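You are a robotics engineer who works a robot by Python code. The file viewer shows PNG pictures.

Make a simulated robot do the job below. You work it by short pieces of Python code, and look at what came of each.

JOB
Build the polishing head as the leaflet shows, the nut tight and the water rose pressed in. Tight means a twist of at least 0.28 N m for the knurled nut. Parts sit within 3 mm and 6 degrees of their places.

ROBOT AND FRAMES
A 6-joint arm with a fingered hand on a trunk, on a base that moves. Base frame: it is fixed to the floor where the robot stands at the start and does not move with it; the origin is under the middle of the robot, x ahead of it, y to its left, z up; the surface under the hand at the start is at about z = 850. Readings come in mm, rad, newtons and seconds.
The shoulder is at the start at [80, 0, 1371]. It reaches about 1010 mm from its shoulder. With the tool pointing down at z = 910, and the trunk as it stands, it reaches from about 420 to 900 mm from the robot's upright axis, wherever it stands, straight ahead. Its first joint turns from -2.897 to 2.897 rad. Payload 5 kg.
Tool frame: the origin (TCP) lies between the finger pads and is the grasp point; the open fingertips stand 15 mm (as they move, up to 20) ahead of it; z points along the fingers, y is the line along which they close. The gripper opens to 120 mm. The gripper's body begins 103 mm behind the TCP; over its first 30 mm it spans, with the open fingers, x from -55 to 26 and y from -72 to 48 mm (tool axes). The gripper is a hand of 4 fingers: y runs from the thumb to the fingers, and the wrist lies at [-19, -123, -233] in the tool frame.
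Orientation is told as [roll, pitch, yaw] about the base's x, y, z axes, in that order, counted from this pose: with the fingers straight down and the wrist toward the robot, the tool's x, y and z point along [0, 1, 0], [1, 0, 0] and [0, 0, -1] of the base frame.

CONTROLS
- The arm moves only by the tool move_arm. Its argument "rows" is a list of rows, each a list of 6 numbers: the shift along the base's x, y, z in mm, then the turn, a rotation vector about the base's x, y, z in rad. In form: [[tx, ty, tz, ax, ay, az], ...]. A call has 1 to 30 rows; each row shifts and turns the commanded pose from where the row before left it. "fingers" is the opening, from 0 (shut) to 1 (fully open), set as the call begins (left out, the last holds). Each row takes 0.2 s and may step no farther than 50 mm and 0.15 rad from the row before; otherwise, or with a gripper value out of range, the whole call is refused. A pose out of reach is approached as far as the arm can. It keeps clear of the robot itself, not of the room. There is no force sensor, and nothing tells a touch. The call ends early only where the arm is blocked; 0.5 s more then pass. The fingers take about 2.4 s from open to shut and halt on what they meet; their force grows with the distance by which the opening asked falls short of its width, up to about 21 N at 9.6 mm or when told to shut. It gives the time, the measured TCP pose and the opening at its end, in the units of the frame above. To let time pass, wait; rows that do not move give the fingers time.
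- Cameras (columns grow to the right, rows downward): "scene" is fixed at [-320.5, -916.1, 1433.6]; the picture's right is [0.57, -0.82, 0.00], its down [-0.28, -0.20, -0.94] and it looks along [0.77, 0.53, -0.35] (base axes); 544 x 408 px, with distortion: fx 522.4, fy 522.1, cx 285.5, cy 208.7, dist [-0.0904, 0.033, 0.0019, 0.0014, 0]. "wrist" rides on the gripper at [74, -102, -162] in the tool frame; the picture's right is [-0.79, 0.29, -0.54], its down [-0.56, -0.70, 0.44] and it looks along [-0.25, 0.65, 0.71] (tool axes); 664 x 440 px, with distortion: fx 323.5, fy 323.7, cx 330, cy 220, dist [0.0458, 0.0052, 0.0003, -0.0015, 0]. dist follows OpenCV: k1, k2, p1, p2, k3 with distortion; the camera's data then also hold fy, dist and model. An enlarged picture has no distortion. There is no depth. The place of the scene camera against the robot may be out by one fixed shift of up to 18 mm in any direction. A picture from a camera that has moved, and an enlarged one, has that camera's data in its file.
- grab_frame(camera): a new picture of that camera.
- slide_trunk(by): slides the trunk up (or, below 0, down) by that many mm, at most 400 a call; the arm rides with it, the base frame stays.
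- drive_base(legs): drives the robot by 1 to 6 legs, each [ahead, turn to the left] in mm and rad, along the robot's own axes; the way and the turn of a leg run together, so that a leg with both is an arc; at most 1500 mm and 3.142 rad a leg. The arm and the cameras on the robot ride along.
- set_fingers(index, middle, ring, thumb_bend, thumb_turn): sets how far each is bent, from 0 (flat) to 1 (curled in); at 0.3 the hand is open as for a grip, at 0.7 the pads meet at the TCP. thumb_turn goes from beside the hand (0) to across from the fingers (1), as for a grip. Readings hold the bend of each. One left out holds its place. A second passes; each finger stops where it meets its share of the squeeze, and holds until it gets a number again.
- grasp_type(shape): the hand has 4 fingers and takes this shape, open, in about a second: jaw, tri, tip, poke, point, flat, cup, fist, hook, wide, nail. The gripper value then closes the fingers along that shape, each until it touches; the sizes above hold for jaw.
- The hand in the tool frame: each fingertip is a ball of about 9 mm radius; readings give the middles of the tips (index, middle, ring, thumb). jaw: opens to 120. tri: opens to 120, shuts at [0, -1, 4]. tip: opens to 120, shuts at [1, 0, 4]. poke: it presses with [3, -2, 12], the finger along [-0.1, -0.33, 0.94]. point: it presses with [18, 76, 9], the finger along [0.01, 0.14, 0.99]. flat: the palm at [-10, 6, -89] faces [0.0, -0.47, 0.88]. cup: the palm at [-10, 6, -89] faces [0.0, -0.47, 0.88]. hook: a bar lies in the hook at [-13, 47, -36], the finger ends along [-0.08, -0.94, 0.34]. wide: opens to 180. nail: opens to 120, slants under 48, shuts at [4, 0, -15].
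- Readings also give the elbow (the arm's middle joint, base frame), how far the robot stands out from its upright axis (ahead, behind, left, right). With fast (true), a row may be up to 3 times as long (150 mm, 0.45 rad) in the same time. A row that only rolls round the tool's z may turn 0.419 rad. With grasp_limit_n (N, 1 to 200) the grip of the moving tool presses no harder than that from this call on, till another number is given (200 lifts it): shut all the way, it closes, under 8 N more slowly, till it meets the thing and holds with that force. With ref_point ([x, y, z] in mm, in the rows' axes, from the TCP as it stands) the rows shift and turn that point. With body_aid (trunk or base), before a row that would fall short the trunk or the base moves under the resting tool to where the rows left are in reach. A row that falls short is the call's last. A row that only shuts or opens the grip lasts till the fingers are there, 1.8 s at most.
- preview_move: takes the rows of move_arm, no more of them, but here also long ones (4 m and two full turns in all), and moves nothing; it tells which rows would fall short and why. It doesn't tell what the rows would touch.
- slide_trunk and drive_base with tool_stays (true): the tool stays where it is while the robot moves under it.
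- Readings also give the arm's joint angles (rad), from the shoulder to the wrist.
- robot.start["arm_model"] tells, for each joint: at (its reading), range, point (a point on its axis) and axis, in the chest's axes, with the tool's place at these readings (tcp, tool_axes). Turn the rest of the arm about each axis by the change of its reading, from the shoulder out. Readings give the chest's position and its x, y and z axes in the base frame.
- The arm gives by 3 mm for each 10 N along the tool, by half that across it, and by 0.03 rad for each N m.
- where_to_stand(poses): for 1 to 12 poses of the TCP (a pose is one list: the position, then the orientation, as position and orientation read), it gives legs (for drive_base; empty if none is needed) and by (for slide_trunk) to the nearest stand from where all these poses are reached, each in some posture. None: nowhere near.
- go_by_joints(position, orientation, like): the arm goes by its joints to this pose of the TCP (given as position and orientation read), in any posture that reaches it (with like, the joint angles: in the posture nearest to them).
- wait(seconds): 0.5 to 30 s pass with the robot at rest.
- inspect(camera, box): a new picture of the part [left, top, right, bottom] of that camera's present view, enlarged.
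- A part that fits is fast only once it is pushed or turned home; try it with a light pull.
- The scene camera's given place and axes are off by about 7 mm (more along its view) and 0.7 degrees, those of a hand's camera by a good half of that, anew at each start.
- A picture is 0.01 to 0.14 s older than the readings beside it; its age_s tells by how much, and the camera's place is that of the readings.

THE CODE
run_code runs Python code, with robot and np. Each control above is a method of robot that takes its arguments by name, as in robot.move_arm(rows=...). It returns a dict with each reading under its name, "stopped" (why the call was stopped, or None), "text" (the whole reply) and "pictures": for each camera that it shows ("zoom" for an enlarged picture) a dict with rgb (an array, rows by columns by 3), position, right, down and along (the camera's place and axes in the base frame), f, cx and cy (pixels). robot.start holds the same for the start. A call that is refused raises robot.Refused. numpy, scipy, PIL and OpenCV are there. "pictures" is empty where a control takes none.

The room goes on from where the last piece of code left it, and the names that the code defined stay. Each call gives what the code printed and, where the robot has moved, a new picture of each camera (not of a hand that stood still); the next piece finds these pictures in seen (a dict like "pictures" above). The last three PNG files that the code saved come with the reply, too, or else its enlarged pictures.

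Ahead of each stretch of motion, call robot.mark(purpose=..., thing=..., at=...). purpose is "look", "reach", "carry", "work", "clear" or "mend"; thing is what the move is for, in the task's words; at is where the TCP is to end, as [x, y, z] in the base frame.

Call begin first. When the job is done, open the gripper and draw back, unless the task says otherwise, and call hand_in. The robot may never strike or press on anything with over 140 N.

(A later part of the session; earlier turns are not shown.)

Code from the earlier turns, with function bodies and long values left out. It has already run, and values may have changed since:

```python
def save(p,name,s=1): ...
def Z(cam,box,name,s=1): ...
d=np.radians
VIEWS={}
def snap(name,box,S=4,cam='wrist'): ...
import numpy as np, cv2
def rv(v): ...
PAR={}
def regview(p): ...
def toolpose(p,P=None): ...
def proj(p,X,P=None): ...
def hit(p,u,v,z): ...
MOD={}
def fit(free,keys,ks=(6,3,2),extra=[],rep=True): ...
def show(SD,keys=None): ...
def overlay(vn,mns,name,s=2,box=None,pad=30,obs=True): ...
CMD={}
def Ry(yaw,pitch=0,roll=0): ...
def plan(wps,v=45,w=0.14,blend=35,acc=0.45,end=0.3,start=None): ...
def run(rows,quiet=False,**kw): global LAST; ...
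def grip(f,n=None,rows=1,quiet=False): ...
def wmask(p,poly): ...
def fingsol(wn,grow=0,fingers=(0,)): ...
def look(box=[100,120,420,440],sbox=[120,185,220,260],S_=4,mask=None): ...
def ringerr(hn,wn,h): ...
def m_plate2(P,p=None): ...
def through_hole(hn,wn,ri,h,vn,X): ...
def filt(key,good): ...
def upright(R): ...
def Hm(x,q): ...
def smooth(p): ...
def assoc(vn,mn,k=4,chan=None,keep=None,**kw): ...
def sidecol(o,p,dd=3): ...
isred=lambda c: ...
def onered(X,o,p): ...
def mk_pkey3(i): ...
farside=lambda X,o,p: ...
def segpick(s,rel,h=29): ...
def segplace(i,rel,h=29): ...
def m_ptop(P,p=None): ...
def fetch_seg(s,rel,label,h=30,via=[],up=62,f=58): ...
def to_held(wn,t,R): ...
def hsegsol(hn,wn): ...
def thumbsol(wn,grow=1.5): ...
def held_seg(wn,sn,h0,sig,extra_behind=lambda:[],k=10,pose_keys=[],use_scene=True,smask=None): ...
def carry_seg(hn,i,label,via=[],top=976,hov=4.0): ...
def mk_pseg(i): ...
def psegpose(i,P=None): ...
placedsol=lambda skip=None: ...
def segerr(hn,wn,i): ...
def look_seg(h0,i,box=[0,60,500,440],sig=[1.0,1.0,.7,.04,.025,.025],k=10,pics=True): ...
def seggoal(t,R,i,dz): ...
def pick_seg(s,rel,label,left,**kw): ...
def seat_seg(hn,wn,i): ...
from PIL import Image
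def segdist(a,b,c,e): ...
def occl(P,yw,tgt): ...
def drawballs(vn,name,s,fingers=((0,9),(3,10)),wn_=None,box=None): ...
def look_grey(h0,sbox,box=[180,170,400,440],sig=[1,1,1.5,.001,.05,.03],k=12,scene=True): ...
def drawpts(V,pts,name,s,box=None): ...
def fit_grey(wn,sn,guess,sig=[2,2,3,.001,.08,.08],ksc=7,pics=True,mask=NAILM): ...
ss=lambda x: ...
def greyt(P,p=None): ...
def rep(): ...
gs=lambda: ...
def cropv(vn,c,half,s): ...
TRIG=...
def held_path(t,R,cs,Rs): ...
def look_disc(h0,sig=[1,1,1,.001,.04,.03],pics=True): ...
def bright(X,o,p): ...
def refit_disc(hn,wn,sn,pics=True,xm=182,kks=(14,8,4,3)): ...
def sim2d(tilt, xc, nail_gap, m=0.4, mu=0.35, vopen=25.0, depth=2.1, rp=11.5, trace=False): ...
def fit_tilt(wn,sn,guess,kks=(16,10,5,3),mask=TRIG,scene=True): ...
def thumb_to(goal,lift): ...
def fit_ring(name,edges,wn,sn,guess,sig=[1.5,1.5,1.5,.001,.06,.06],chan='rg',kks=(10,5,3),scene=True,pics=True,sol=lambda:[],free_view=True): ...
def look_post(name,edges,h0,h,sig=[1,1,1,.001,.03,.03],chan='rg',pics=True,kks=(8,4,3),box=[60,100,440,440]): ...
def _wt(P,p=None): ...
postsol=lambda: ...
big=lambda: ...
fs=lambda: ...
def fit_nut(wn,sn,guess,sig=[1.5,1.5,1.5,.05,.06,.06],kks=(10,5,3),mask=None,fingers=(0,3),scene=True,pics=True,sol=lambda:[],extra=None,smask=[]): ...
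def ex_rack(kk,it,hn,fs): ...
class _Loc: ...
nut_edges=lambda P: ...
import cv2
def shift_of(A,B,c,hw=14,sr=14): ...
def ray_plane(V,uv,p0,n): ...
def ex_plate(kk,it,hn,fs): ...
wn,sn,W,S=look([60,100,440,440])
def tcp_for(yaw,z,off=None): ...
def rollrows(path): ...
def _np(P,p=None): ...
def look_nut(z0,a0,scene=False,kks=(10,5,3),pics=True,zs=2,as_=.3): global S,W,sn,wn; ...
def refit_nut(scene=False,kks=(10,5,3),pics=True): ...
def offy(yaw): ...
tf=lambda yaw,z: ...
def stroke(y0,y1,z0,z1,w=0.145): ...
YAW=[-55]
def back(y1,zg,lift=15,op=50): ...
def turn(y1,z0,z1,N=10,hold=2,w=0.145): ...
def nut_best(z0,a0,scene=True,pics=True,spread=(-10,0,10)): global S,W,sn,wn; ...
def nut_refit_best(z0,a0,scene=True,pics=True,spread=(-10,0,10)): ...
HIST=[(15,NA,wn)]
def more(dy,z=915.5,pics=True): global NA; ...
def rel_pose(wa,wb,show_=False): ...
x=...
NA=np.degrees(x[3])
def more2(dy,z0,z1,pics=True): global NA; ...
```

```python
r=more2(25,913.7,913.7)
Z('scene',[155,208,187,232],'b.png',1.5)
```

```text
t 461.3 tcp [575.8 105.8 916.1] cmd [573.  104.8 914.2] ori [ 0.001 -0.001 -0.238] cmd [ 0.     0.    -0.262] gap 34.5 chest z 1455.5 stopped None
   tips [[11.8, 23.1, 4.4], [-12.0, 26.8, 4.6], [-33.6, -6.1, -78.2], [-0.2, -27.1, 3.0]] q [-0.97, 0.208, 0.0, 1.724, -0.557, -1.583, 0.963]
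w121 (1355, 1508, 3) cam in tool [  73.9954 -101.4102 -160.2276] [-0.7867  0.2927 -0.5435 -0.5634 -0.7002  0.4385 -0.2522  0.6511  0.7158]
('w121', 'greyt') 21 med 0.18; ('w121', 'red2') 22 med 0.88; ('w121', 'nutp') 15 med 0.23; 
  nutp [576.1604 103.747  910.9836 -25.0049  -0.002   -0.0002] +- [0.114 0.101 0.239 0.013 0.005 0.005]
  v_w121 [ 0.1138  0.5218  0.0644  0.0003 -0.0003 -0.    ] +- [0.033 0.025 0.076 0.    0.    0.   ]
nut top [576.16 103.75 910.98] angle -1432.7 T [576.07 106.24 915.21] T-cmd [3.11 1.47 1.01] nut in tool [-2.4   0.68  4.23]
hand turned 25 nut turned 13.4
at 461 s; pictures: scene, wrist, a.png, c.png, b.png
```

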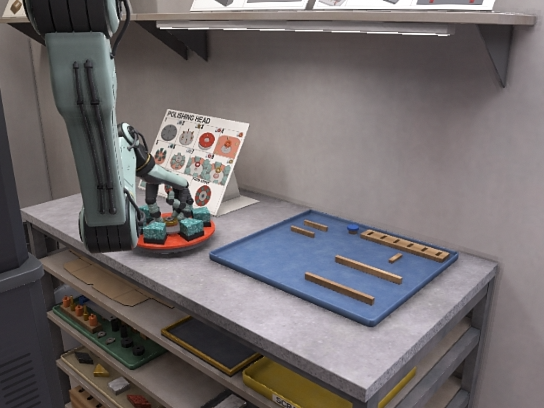

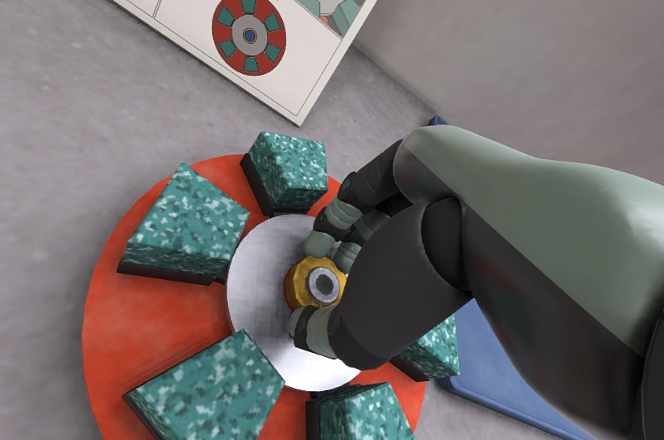

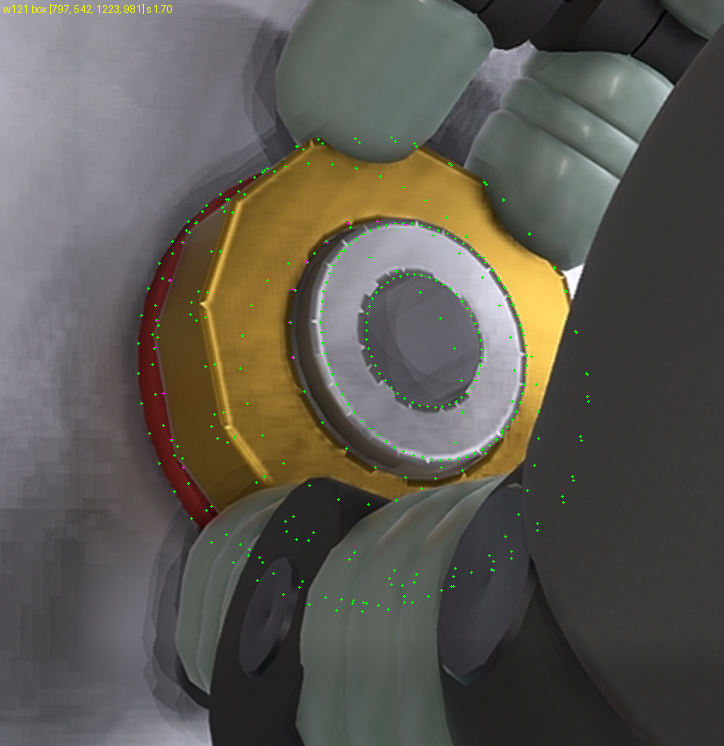

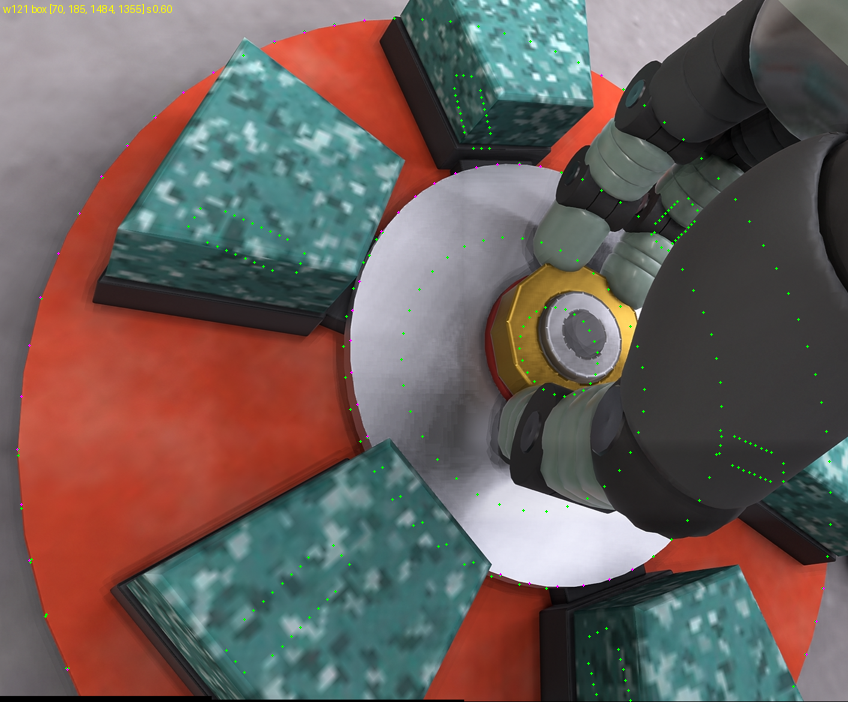

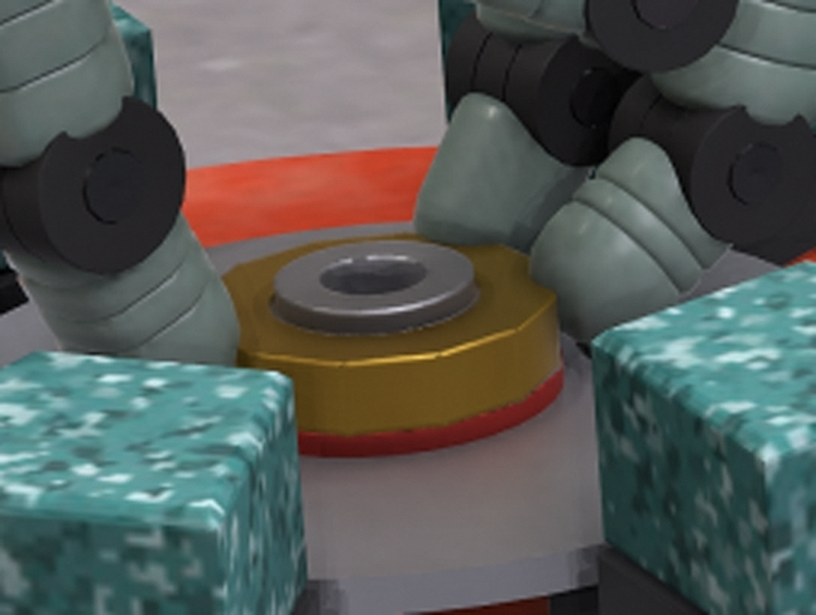

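```python
def rel_pose2(wa,wb,guess):
    A,B=VIEWS[wa],VIEWS[wb]; a=cv2.cvtColor(np.asarray(A['rgb']).astype('uint8'),cv2.COLOR_RGB2GRAY); b=cv2.cvtColor(np.asarray(B['rgb']).astype('uint8'),cv2.COLOR_RGB2GRAY)
    m=np.zeros_like(a)
    for V in placedsol():
        top=V[V[:,2]>925]
        if len(top)<4: continue
        c=top.mean(0); uv=proj(A,(top-c)*0.8+c); cv2.fillConvexPoly(m,cv2.convexHull(uv.astype('int32')),255)
    rgb=np.asarray(A['rgb']).astype(float); teal=((rgb[...,1]-rgb[...,0])>12).astype('uint8'); teal=cv2.erode(cv2.morphologyEx(teal,cv2.MORPH_CLOSE,np.ones((15,15))),np.ones((25,25)))
    mm=np.zeros_like(a); cv2.fillPoly(mm,[np.array(wmask(A,TRIG)).astype('int32')],1); m=m*teal*(1-mm)
    p=cv2.goodFeaturesToTrack(a,500,0.03,12,mask=m); X=np.array([hit(A,u,v,926.6) for u,v in p[:,0]]); T,_=toolpose(A)
    model=lambda x,X:proj(A,(X-T-x[:3])@rv(x[3:]/100)+T)
    from scipy.optimize import least_squares as ls
    x=np.array([0,0,0,0,0,guess*100.])
    for it in range(3):
        H,_=cv2.findHomography(p[:,0],model(x,X).astype('float32'),0); bw=cv2.warpPerspective(b,H,a.shape[::-1],flags=cv2.INTER_CUBIC|cv2.WARP_INVERSE_MAP)
        q,st,er=cv2.calcOpticalFlowPyrLK(a,bw,p,None,winSize=(25,25),maxLevel=3 if it==0 else 1); g=(st[:,0]==1)&(er[:,0]<np.percentile(er,75))
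        qq=cv2.perspectiveTransform(q,H)[:,0]
        s=ls(lambda x:(model(x,X[g])-qq[g]).ravel(),x,loss='soft_l1',f_scale=0.2); x=s.x
    C=np.linalg.inv(s.jac.T@s.jac)*np.median(abs(s.fun))**2*2.2
    print(wa,wb,g.sum(),'pts med',np.median(abs(s.fun)).round(3),'shift',x[:3].round(2),'turn mrad',(x[3:]*10).round(2),'+-',(np.sqrt(np.diag(C))[3:]*10).round(2),'extra lag mrad',round(x[5]*10-guess*1000,2))
rel_pose2('w112','w121',d(-5)); rel_pose2('w111','w120',d(-5)); rel_pose2('w111','w112',d(-25)); rel_pose2('w120','w121',d(-25)); rel_pose2('w119','w120',d(-25)); rel_pose2('w118','w119',d(-25)); rel_pose2('w117','w118',d(-25))
rel_pose2('w112','w113',d(-25)); rel_pose2('w113','w114',d(-20))
for c in [(180,250),(330,235),(430,170),(130,160)]: print(shift_of(VIEWS['s112'],VIEWS['s121'],c,hw=18,sr=8))
print(HIST)
```

```text
w112 w121 69 pts med 0.234 shift [-0.03  1.97  0.98] turn mrad [ -0.21  -1.55 -76.44] +- [0.91 0.62 0.4 ] extra lag mrad 10.82
w111 w120 75 pts med 0.129 shift [0.1  2.1  0.58] turn mrad [  1.45   5.27 -78.53] +- [0.15 0.2  0.09] extra lag mrad 8.74
w111 w112 70 pts med 0.254 shift [0.45 0.45 0.24] turn mrad [   4.82    9.86 -433.17] +- [0.4  0.53 0.23] extra lag mrad 3.16
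w120 w121 55 pts med 0.21 shift [0.41 0.31 0.54] turn mrad [   2.62    0.98 -431.05] +- [0.57 0.65 0.31] extra lag mrad 5.28
w119 w120 66 pts med 0.42 shift [ 1.03  1.67 -0.45] turn mrad [  -0.29   -0.9  -437.29] +- [0.65 2.49 0.48] extra lag mrad -0.96
w118 w119 45 pts med 0.182 shift [-0.47  1.41  0.41] turn mrad [   4.55   -3.18 -433.76] +- [0.32 1.09 0.24] extra lag mrad 2.57
w117 w118 52 pts med 0.213 shift [-0.62  0.62  0.16] turn mrad [  -7.45    1.64 -433.68] +- [0.7  0.48 0.19] extra lag mrad 2.65
w112 w113 66 pts med 0.202 shift [0.58 0.02 0.  ] turn mrad [   0.2    -0.46 -438.77] +- [0.75 0.46 0.2 ] extra lag mrad -2.44
w113 w114 136 pts med 0.194 shift [0.47 0.05 0.07] turn mrad [  -4.12    2.94 -344.56] +- [0.37 0.28 0.08] extra lag mrad 4.51
[ 0.01 -0.    1.  ]
[-0.02  0.06  1.  ]
[ 0.03 -0.    1.  ]
None
[(15, np.float64(-1236.1181657262305), 'w111'), (-10, np.float64(-1261.4201121119231), 'w112'), (-35, np.float64(-1286.440608235476), 'w113'), (-55, np.float64(-1305.9493299550454), 'w114'), (85, np.float64(-1353.9144991946969), 'w117'), (60, np.float64(-1377.4300687530954), 'w118'), (35, np.float64(-1397.797174753181), 'w119'), (10, np.float64(-1419.3085487033118), 'w120'), (-15, np.float64(-1432.6752842768426), 'w121')]
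at 461 s; pictures: none, as the robot has not moved
```

```python
wa=wn
robot.mark(purpose='clear',thing='knurled nut',at=[576,104,914])
r=grip(47/120)
T,Rt=nut_best(911.0,NA,scene=False,spread=(0,),pics=False); rel_pose(wa,wn); rel_pose2(wa,wn,0.0); print(NA,np.degrees(PAR['nutp'][3]))
overlay(wn,['nutp'],'a.png',1.7,pad=80)
Z('scene',[155,208,187,232],'b.png',1.5)
```

```text
t 463.2 tcp [575.8 104.5 914.5] cmd [573.  104.8 914.2] ori [-0.006  0.004 -0.246] cmd [ 0.     0.    -0.262] gap 48.4 chest z 1455.3 stopped None
   tips [[11.2, 31.1, 5.7], [-12.1, 32.2, 3.8], [-33.2, -9.4, -66.2], [-0.1, -33.8, 3.2]] q [-0.972, 0.208, 0.0, 1.721, -0.56, -1.592, 0.972]
w122 (1355, 1508, 3) cam in tool [  72.5135 -103.0214 -161.4272] [-0.7905  0.2872 -0.541  -0.5586 -0.7003  0.4445 -0.2512  0.6536  0.714 ]
('w122', 'greyt') 19 med 0.16; ('w122', 'red2') 22 med 0.51; ('w122', 'nutp') 20 med 0.27; 
  nutp [576.1324 103.7278 910.9373 -25.0016  -0.0027  -0.0009] +- [0.112 0.098 0.228 0.013 0.005 0.005]
  v_w122 [-0.4663  0.3439 -0.1768 -0.     -0.0001 -0.    ] +- [0.036 0.024 0.074 0.    0.    0.   ]
nut top [576.13 103.73 910.94] angle -1432.5 T [574.81 104.38 914.04] T-cmd [ 1.85 -0.4  -0.16] nut in tool [-0.3   1.45  3.1 ]
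298 pts med 0.613 shift [-1.13 -1.8  -1.07] turn mrad [-6.52  2.35 -9.91] +- [0.92 0.58 0.32]
w121 w122 201 pts med 0.512 shift [-1.23 -1.77 -1.03] turn mrad [ -5.62   2.41 -10.04] +- [0.96 0.65 0.33] extra lag mrad -10.04
-1432.6752842768426 -1432.4879195900385
at 463 s; pictures: scene, wrist, a.png, b.png
```

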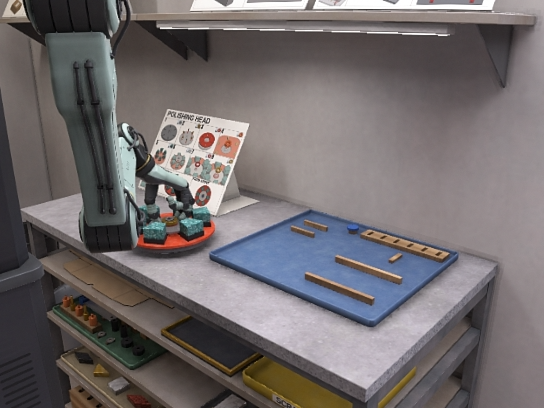

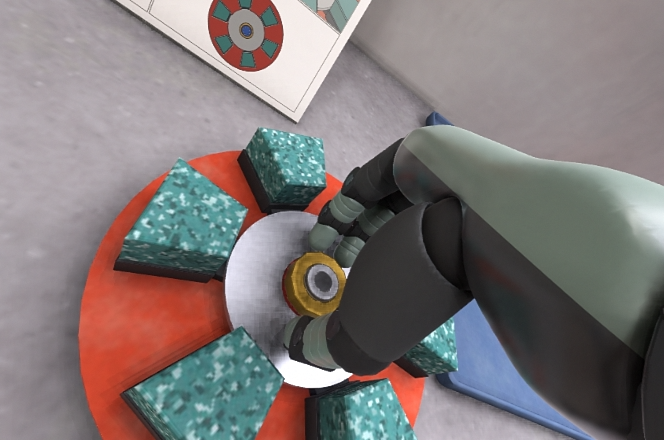

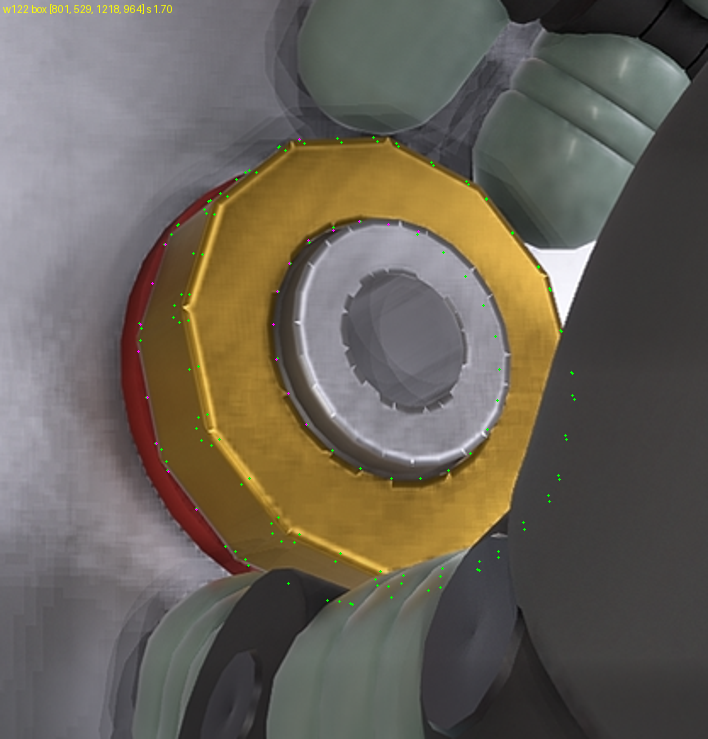

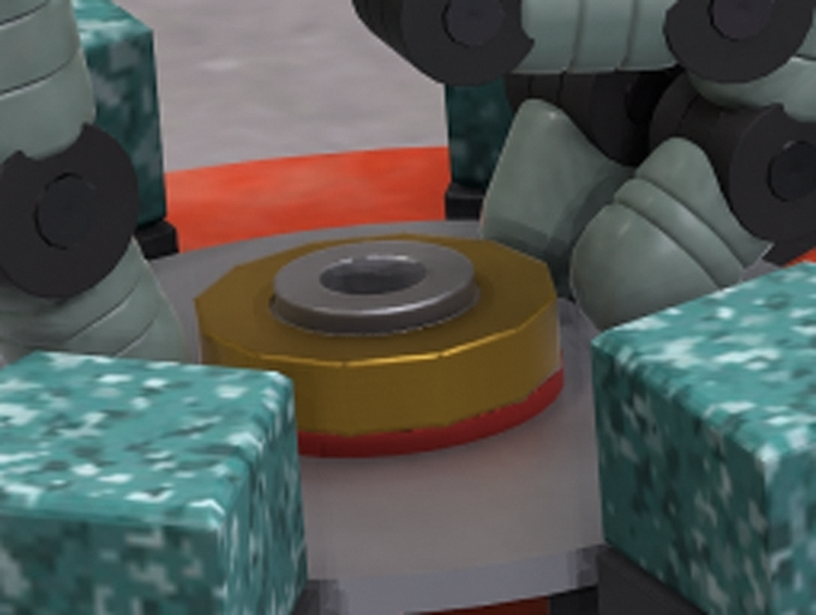

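```python
r=turn(-40,913.7,913.5,N=200,hold=6,w=0.09)
T,Rt=nut_best(910.9,NA-12,scene=False,spread=(-12,0,12)); a=np.degrees(PAR['nutp'][3]); tn=(NA-a-27)%30+27-30; print('nut turned',tn); NA-=tn; HIST.append((-40,NA,wn))
rel_pose2('w113',wn,d(-5))
Z('scene',[155,208,187,232],'b.png',1.5)
```

```text
t 466.5 tcp [578.2 105.6 920.7] cmd [573.2 104.8 914. ] ori [ 0.007 -0.002 -0.67 ] cmd [ 0.     0.    -0.698] gap 27.8 chest z 1455.3 stopped None
   tips [[12.0, 18.6, 2.9], [-10.2, 24.8, 4.8], [-33.1, -5.0, -77.1], [-8.9, -18.8, 0.6]] q [-1.014, 0.332, 0.0, 1.56, -0.67, -1.808, 1.36]
w123 (1355, 1508, 3) cam in tool [  74.7886 -102.0428 -161.8849] [-0.7898  0.2861 -0.5426 -0.5587 -0.7008  0.4436 -0.2533  0.6535  0.7133]
('w123', 'greyt') 19 med 0.07; ('w123', 'red2') 21 med 0.80; ('w123', 'nutp') 24 med 0.30; 
  nutp [575.9954 103.593  910.707  -25.019   -0.0008   0.0021] +- [0.074 0.128 0.236 0.011 0.004 0.005]
  v_w123 [-0.0049  0.5968  0.1313  0.0002  0.0001 -0.    ] +- [0.033 0.029 0.076 0.    0.    0.   ]
nut top [576.   103.59 910.71] angle -1433.5 T [578.47 106.42 920.86] T-cmd [5.24 1.62 6.86] nut in tool [-3.83 -0.21 10.12]
nut turned 0.8059890816259667
w113 w123 144 pts med 0.613 shift [2.12 2.55 6.66] turn mrad [  6.81  -7.4  -70.63] +- [2.28 1.02 0.45] extra lag mrad 16.63
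at 466 s; pictures: scene, wrist, a.png, c.png, b.png
```

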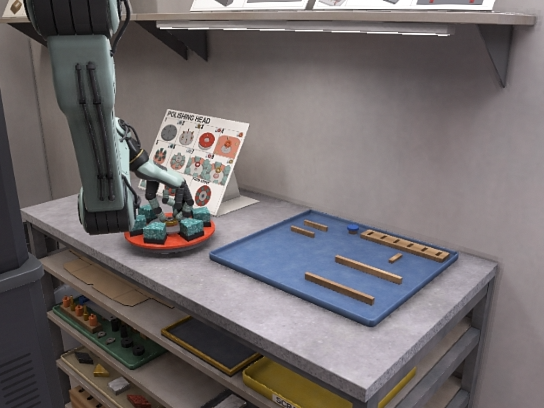

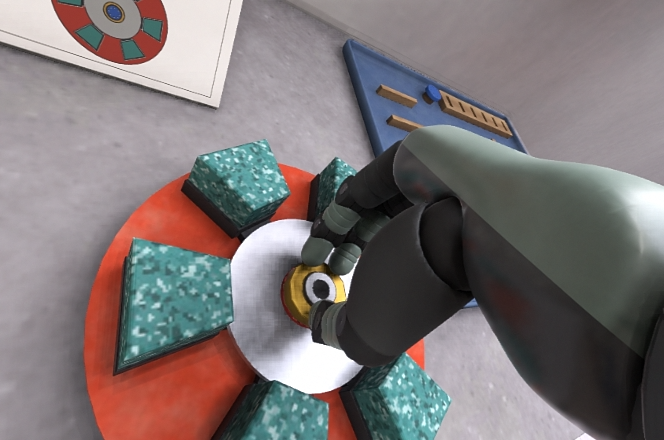

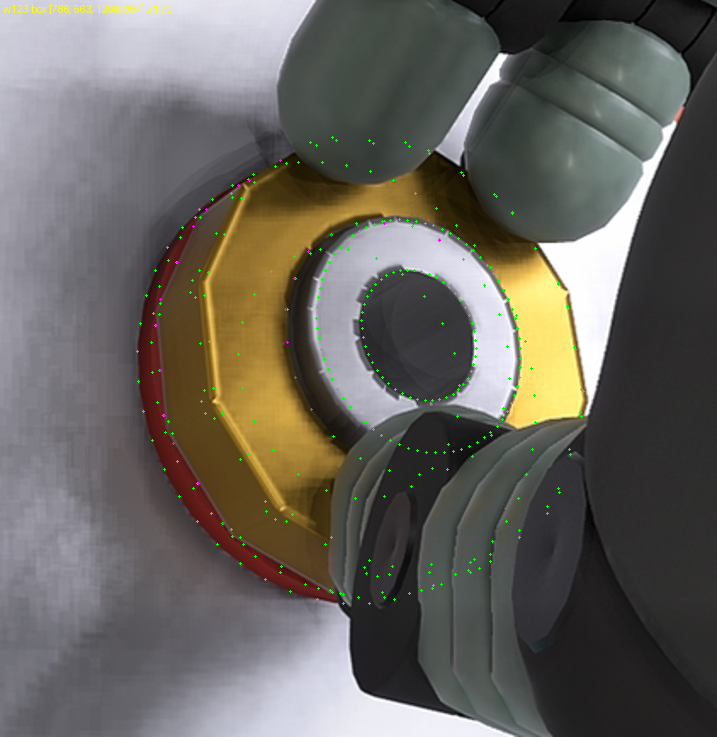

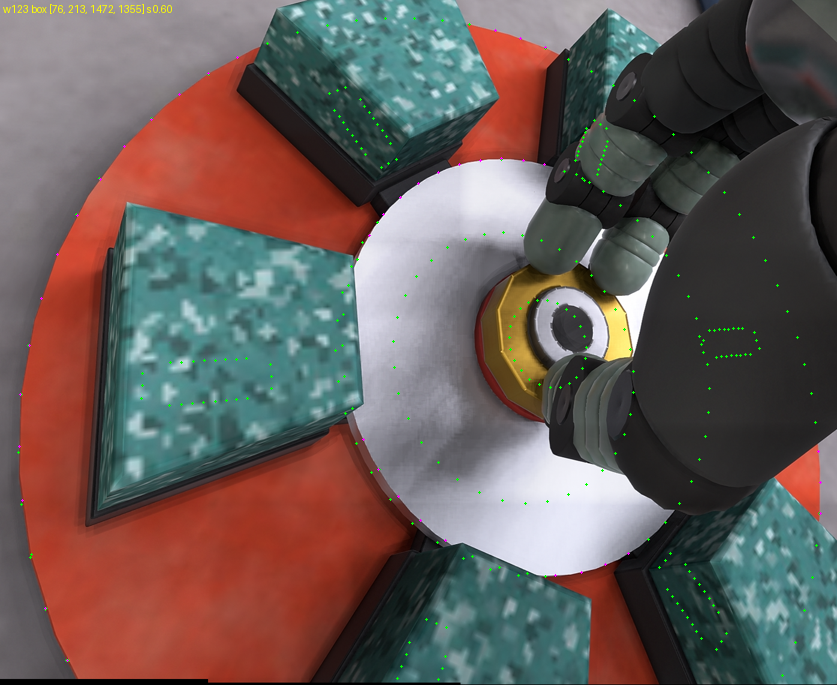

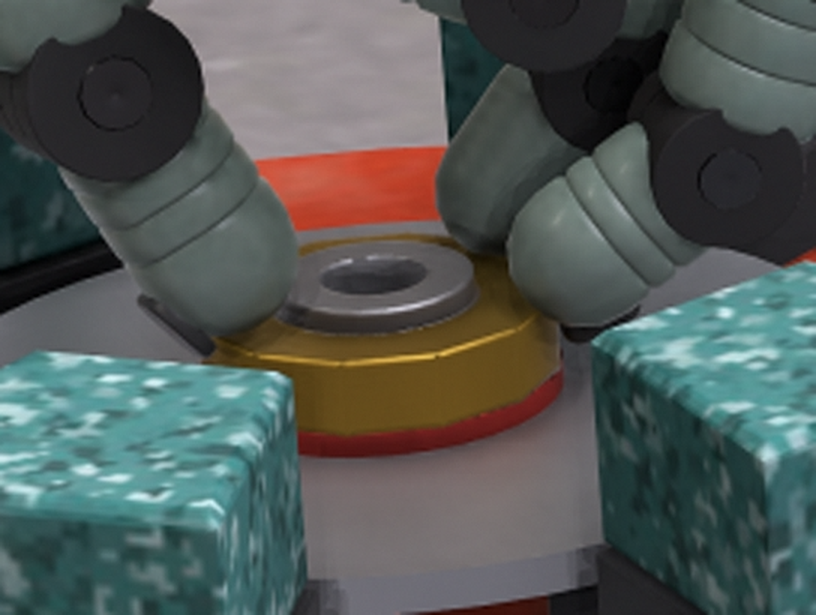

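```python
p=Z('scene',[338,216,372,241],'a.png',1.6)
for V in ['w93']:
    pass
print(PAR['rose'],PAR['rose_d'])
# tray rim from the earlier wrist picture
A=VIEWS['w93']
for uv in [(300,100),(400,30),(600,60),(800,80),(300,20),(600,40),(900,110)]:
    print(uv,hit(A,uv[0],uv[1],856).round(0),hit(A,uv[0],uv[1],866).round(0))
im=Image.fromarray(np.asarray(A['rgb']).astype('uint8')).crop((0,0,1273,420)); im.save('b.png')
S_=snap('srose',[325,205,385,250],6,'scene'); regview(S_); overlay('srose',['rose'],'c.png',4,pad=60)
```

```text
[ 904.8991 -276.005   875.4849    0.6992] [15.8803  2.3444 11.0033  1.0831]
(300, 100) [ 936. -328.  856.] [ 929. -324.  866.]
(400, 30) [ 951. -349.  856.] [ 942. -344.  866.]
(600, 60) [ 944. -386.  856.] [ 937. -379.  866.]
(800, 80) [ 940. -433.  856.] [ 932. -423.  866.]
(300, 20) [ 952. -333.  856.] [ 944. -329.  866.]
(600, 40) [ 949. -388.  856.] [ 941. -381.  866.]
(900, 110) [ 931. -458.  856.] [ 924. -446.  866.]
at 466 s; pictures: a.png, b.png, c.png
```

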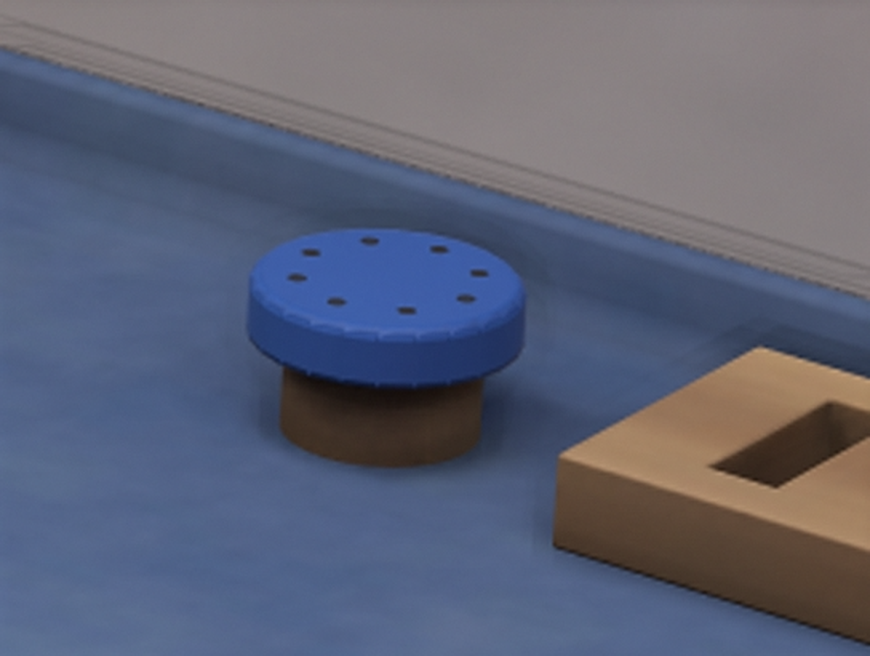

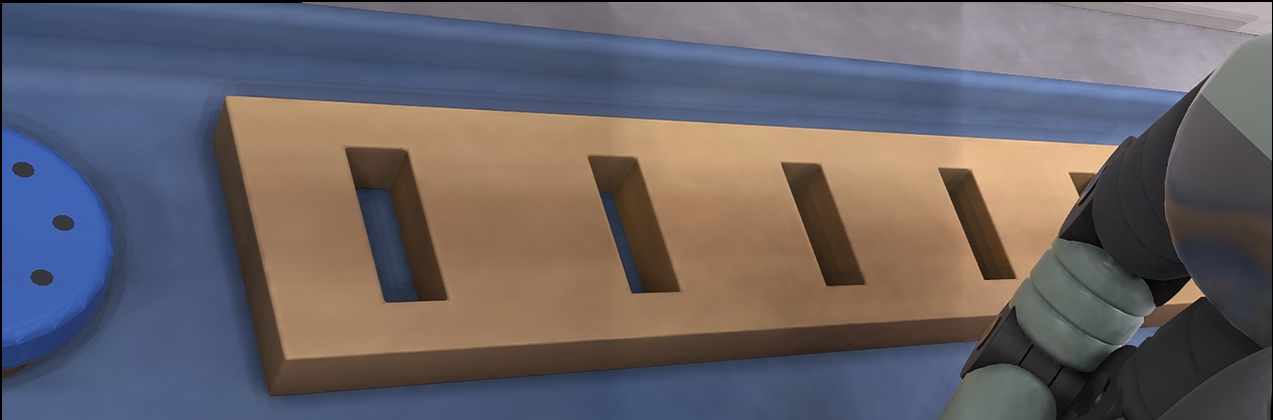

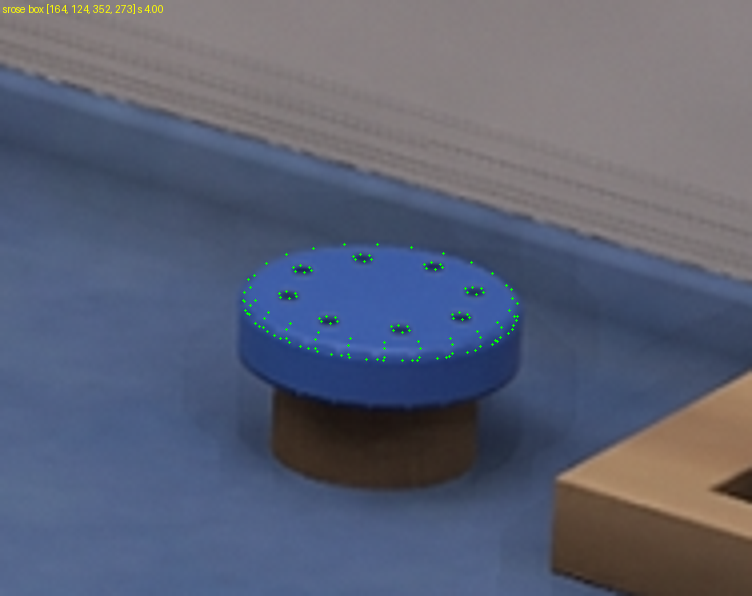

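```python
ROSE=PAR['rose'][:3].copy(); RY=d(-30); RR_=Ry(RY)
pr=np.r_[ROSE[:2],899]-RR_@[-0.5,1.2,0]-np.array([1.8,0.7,0])
robot.mark(purpose='clear',thing='knurled nut',at=[576,104,950])
r=run([[0,0,3,0,0,0],[0,0,3.5,0,0,0],[0,0,2,0,0,0],[0,0,3,0,0,0],[0,0,6,0,0,0]],fingers=40/120)
T,Rt=nut_best(910.9,NA,scene=True,spread=(0,),pics=False); print(NA,np.degrees(PAR['nutp'][3])); overlay(wn,['nutp'],'a.png',1.7,pad=80)
Z('scene',[155,208,187,232],'b.png',1.5)
rows=plan([(CMD['p']+[0,0,22],CMD['R']),(np.array([680,-20,952.]),Ry(d(-36))),(pr+[-12,14,22],RR_),(pr,RR_)],blend=18)
print(len(rows),pr); print(robot.preview_move(rows=rows)['text'])
Pp=CMD['p']+np.cumsum(np.array(rows)[:,:3],0); print(Pp.round(0))
```

```text
t 467.8 tcp [574.4 104.5 932.3] cmd [573.2 104.8 931.5] ori [-0.004  0.001 -0.686] cmd [ 0.     0.    -0.698] gap 39.1 chest z 1455.3 stopped None
   tips [[11.4, 29.1, 5.6], [-10.7, 28.9, 5.3], [-33.2, -8.5, -65.2], [0.3, -29.8, 4.0]] q [-1.014, 0.339, 0.0, 1.585, -0.675, -1.848, 1.344]
w124 (1355, 1508, 3) cam in tool [  74.9343 -101.0639 -161.9   ] [-0.7884  0.287  -0.5441 -0.5605 -0.6997  0.4431 -0.2535  0.6543  0.7125]
('w124', 'greyt') 20 med 0.09; ('w124', 'red2') 22 med 1.11; ('w124', 'nutp') 32 med 0.50; 
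  nutp [576.1444 103.7748 911.2597 -25.01    -0.0088  -0.002 ] +- [0.075 0.124 0.236 0.009 0.004 0.004]
  v_w124 [ 1.0184 -0.021  -0.6091  0.0003 -0.0001 -0.    ] +- [0.034 0.031 0.087 0.    0.    0.   ]
nut top [576.14 103.77 911.26] angle -1433.0 T [576.16 104.34 931.81] T-cmd [ 2.93 -0.46  0.31] nut in tool [-0.35  0.31 20.55]
-1433.4812733584686 -1432.9663519473472
14 [ 902.3099 -275.672   899.    ]
every row is in reach
fingertips at the last pose, as now bent (base frame): [[936.0, -281.0, 894.0], [925.0, -300.0, 894.0], [882.0, -301.0, 964.0], [879.0, -262.0, 895.0]]
[[ 576.  102.  950.]
 [ 601.   73.  953.]
 [ 629.   40.  953.]
 [ 657.    7.  952.]
 [ 686.  -27.  951.]
 [ 714.  -59.  947.]
 [ 743.  -92.  943.]
 [ 771. -125.  939.]
 [ 800. -158.  934.]
 [ 828. -190.  930.]
 [ 857. -223.  926.]
 [ 882. -253.  922.]
 [ 897. -269.  909.]
 [ 902. -276.  899.]]
at 468 s; pictures: scene, wrist, a.png, b.png
```

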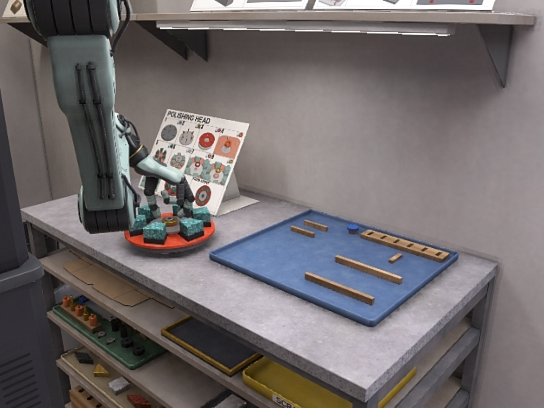

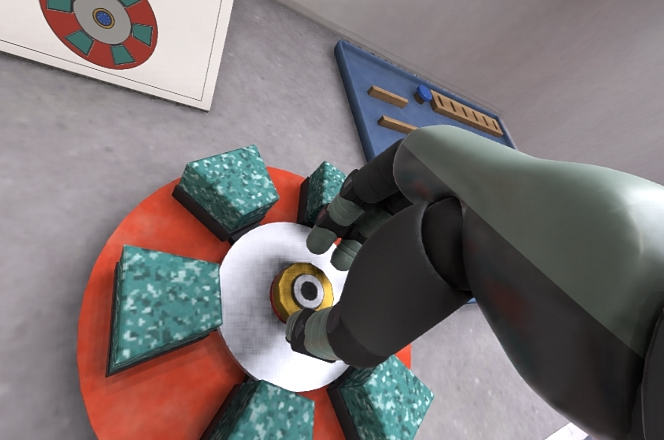

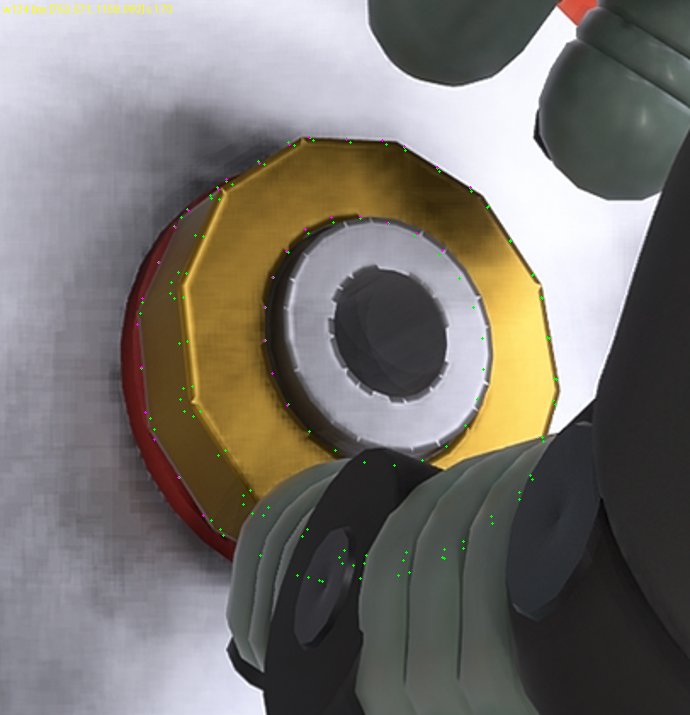

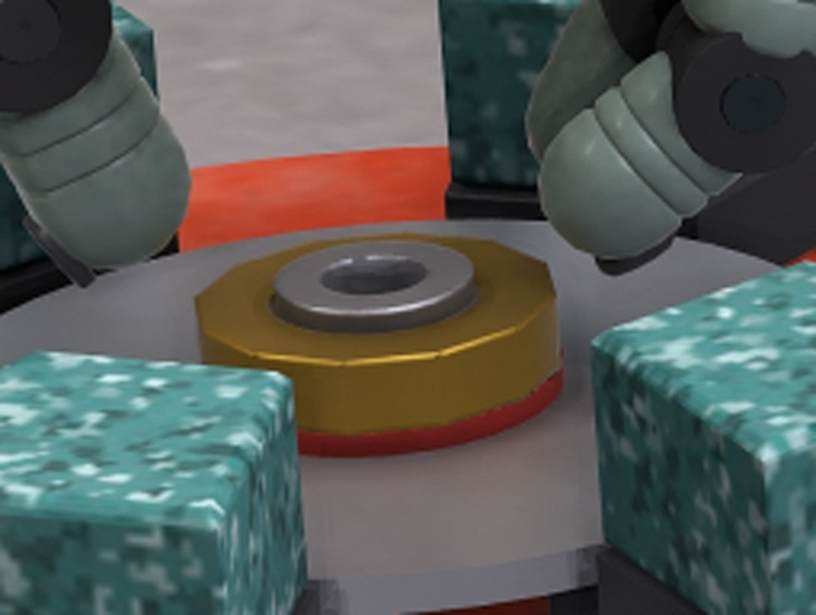

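```python
def rel_pose3(wa,wb,x0):
    A,B=VIEWS[wa],VIEWS[wb]; a=cv2.cvtColor(np.asarray(A['rgb']).astype('uint8'),cv2.COLOR_RGB2GRAY); b=cv2.cvtColor(np.asarray(B['rgb']).astype('uint8'),cv2.COLOR_RGB2GRAY)
    m=np.zeros_like(a)
    for V in placedsol():
        top=V[V[:,2]>925]
        if len(top)<4: continue
        c=top.mean(0); uv=proj(A,(top-c)*0.8+c); cv2.fillConvexPoly(m,cv2.convexHull(uv.astype('int32')),255)
    rgb=np.asarray(A['rgb']).astype(float); teal=((rgb[...,1]-rgb[...,0])>12).astype('uint8'); teal=cv2.erode(cv2.morphologyEx(teal,cv2.MORPH_CLOSE,np.ones((15,15))),np.ones((25,25)))
    mm=np.zeros_like(a); cv2.fillPoly(mm,[np.array(wmask(A,TRIG)).astype('int32')],1); m=m*teal*(1-mm)
    p=cv2.goodFeaturesToTrack(a,500,0.03,12,mask=m); X=np.array([hit(A,u,v,926.6) for u,v in p[:,0]]); T,_=toolpose(A)
    model=lambda x,X:proj(A,(X-T-x[:3])@rv(x[3:]/100)+T)
    from scipy.optimize import least_squares as ls
    x=np.array(x0,float)
    for it in range(3):
        H,_=cv2.findHomography(p[:,0],model(x,X).astype('float32'),0); bw=cv2.warpPerspective(b,H,a.shape[::-1],flags=cv2.INTER_CUBIC|cv2.WARP_INVERSE_MAP)
        q,st,er=cv2.calcOpticalFlowPyrLK(a,bw,p,None,winSize=(25,25),maxLevel=3 if it==0 else 1); g=(st[:,0]==1)&(er[:,0]<np.percentile(er,75))
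        qq=cv2.perspectiveTransform(q,H)[:,0]
        s=ls(lambda x:(model(x,X[g])-qq[g]).ravel(),x,loss='soft_l1',f_scale=0.2); x=s.x
    print(wa,wb,g.sum(),'pts med',np.median(abs(s.fun)).round(3),'shift',x[:3].round(2),'turn mrad',(x[3:]*10).round(2))
rel_pose3('w123','w124',[-2.3,-2,11,0,0,-1.6])
rel_pose3('w113','w124',[0,0,17.5,0,0,-8.7])
for k in ['w111','w112','w113','w114','w115','w117','w118','w119','w120','w121','w122','w123','w124']:
    V=VIEWS[k]; print(k,V['ori'],V['q'],V['tips'][[0,1,3]].tolist())
```

```text
w123 w124 65 pts med 0.235 shift [-2.39 -2.14 11.11] turn mrad [ -6.61   8.85 -14.17]
w113 w124 145 pts med 0.206 shift [-0.11  0.27 17.68] turn mrad [ -6.9   -0.58 -84.77]
w111 [-0.004 -0.004  0.275] [-0.853  0.117  0.     1.84  -0.272 -1.361  0.415] [[12.3, 25.9, 5.1], [-10.9, 26.8, 4.5], [1.2, -27.7, 3.2]]
w112 [ 0.     0.004 -0.161] [-0.955  0.185  0.     1.754 -0.52  -1.545  0.887] [[12.3, 25.9, 5.1], [-10.9, 26.8, 4.5], [1.2, -27.7, 3.2]]
w113 [ 0.002 -0.001 -0.597] [-1.011  0.298  0.     1.593 -0.656 -1.766  1.299] [[12.3, 25.9, 5.1], [-10.9, 26.8, 4.5], [1.2, -27.7, 3.2]]
w114 [-0.003 -0.003 -0.944] [-1.018  0.408  0.     1.424 -0.675 -1.934  1.607] [[12.3, 25.9, 5.1], [-10.9, 26.8, 4.5], [1.2, -27.7, 3.2]]
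w115 [-0.003 -0.003 -0.944] [-1.018  0.41   0.     1.424 -0.674 -1.936  1.607] [[11.4, 33.8, 5.0], [-11.1, 33.9, 5.1], [-0.5, -35.5, 3.9]]
w117 [-0.003 -0.001  1.501] [-0.562  0.274  0.     1.628  0.559 -1.557 -0.983] [[12.0, 25.7, 5.2], [-11.2, 25.4, 5.4], [0.1, -28.7, 3.7]]
w118 [-0.003  0.002  1.065] [-0.63   0.169  0.     1.777  0.333 -1.393 -0.536] [[12.0, 25.7, 5.2], [-11.2, 25.4, 5.4], [-0.7, -29.6, 3.7]]
w119 [ 0.    -0.003  0.631] [-0.744  0.112  0.     1.848  0.014 -1.314 -0.023] [[12.0, 25.7, 5.2], [-11.6, 26.8, 5.1], [-0.2, -27.7, 3.3]]
w120 [-0.002 -0.002  0.195] [-0.874  0.131  0.     1.824 -0.325 -1.391  0.51 ] [[11.8, 23.4, 3.7], [-9.6, 27.2, 4.8], [-0.2, -27.7, 3.3]]
w121 [ 0.001 -0.001 -0.238] [-0.97   0.208  0.     1.724 -0.557 -1.583  0.963] [[11.8, 23.1, 4.4], [-12.0, 26.8, 4.6], [-0.2, -27.1, 3.0]]
w122 [-0.006  0.004 -0.246] [-0.972  0.208  0.     1.721 -0.56  -1.592  0.972] [[11.2, 31.1, 5.7], [-12.1, 32.2, 3.8], [-0.1, -33.8, 3.2]]
w123 [ 0.007 -0.002 -0.67 ] [-1.014  0.332  0.     1.56  -0.67  -1.808  1.36 ] [[12.0, 18.6, 2.9], [-10.2, 24.8, 4.8], [-8.9, -18.8, 0.6]]
w124 [-0.004  0.001 -0.686] [-1.014  0.339  0.     1.585 -0.675 -1.848  1.344] [[11.4, 29.1, 5.6], [-10.7, 28.9, 5.3], [0.3, -29.8, 4.0]]
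at 468 s; pictures: none, as the robot has not moved
```

```python
robot.mark(purpose='reach',thing='water rose',at=[904,-275,899])
r=run(rows,grasp_limit_n=8)
wn,sn,W,S=look([160,140,420,400],[325,200,385,250]); W['masks']=[wmask(W,TRIG)]; S['masks']=[]
fs=lambda:fingsol(wn,1.5,(0,1,3))
o=MOD['rose'][0](PAR,W); print(set(map(str,o['tag'])))
for kk in (12,6,3):
    ks=[]
    if assoc(wn,'rose',k=kk if kk<12 else 8,sig=0.7,solids=fs): ks.append((wn,'rose'))
    if assoc(wn,'rack',k=kk,sig=0.9,solids=fs): ks.append((wn,'rack'))
    SD=fit(['v_'+wn],ks,ks=(0,),rep=kk==3)
show(SD); overlay(wn,['rose'],'a.png',2.2,pad=90); save(S,'b.png',2)
T,Rt=toolpose(W); print(T,T-CMD['p'],'rose in tool',Rt.T@(ROSE-T)); drawballs(sn,'c.png',2,fingers=((0,8.7),(1,8.7),(3,10)))
```

```text
t 471.1 tcp [ 904.9 -277.4  899. ] cmd [ 902.3 -275.7  899. ] ori [-0.002  0.    -0.511] cmd [ 0.     0.    -0.524] gap 39.1 chest z 1455.3 stopped None
   tips [[11.4, 29.1, 5.6], [-10.7, 28.9, 5.3], [-33.2, -8.5, -65.2], [0.3, -29.8, 4.0]] q [-0.117, 0.738, 0.0, 0.803, -0.351, -0.984, 0.602]
w125 (1037, 1037, 3) cam in tool [  74.0185 -102.5575 -161.2484] [-0.7898  0.2856 -0.5428 -0.5584 -0.701   0.4436 -0.2539  0.6534  0.7131]
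{'otop6', 'over3', 'obsh22', 'obot23', 'otsh11', 'otop5', 'otop17', 'otop14', 'over0', 'obsh5', 'obot22', 'otop8', 'otsh23', 'obot5', 'otsh9', 'over12', 'obsh20', 'obsh11', 'obsh0', 'otsh6', 'over11', 'obot17', 'over16', 'obot21', 'obot10', 'otsh8', 'otop15', 'obsh9', 'otsh3', 'otop7', 'over5', 'over7', 'otsh19', 'otop1', 'over23', 'otop19', 'otop2', 'otsh5', 'otsh16', 'over20', 'obot11', 'obot20', 'over9', 'obot13', 'over6', 'otop20', 'otop9', 'obsh12', 'over1', 'otop11', 'obsh2', 'obot8', 'obot12', 'obsh14', 'otsh1', 'over19', 'otsh4', 'otop23', 'over15', 'over18', 'otsh22', 'over21', 'obsh15', 'obot2', 'otop3', 'obsh21', 'otsh17', 'otsh14', 'obsh17', 'otsh13', 'over4', 'obsh1', 'obot15', 'over2', 'obot18', 'over13', 'otop12', 'obot1', 'obot4', 'otop4', 'obsh23', 'over8', 'otop10', 'otop13', 'obot0', 'obsh18', 'obsh16', 'over14', 'h', 'otop18', 'otsh21', 'otsh10', 'otsh15', 'obsh10', 'otop0', 'otop16', 'obot7', 'obsh7', 'otsh2', 'otop21', 'otop22', 'obsh6', 'obsh3', 'obsh13', 'obsh4', 'otsh0', 'over17', 'over22', 'otsh18', 'obsh8', 'otsh7', 'obot3', 'obot6', 'obot19', 'over10', 'otsh12', 'obot9', 'otsh20', 'obot14', 'obot16', 'obsh19'}
('w125', 'rose') 68 med 0.38; 
  v_w125 [ 0.3378  0.1544 -0.5663  0.      0.     -0.    ] +- [0.112 0.18  0.326 0.    0.    0.   ]
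[ 905.0256 -277.228   898.1562] [ 2.7157 -1.556  -0.8438] rose in tool [ 1.039  -0.7606 22.668 ]
at 471 s; pictures: scene, wrist, a.png, b.png, c.png
```

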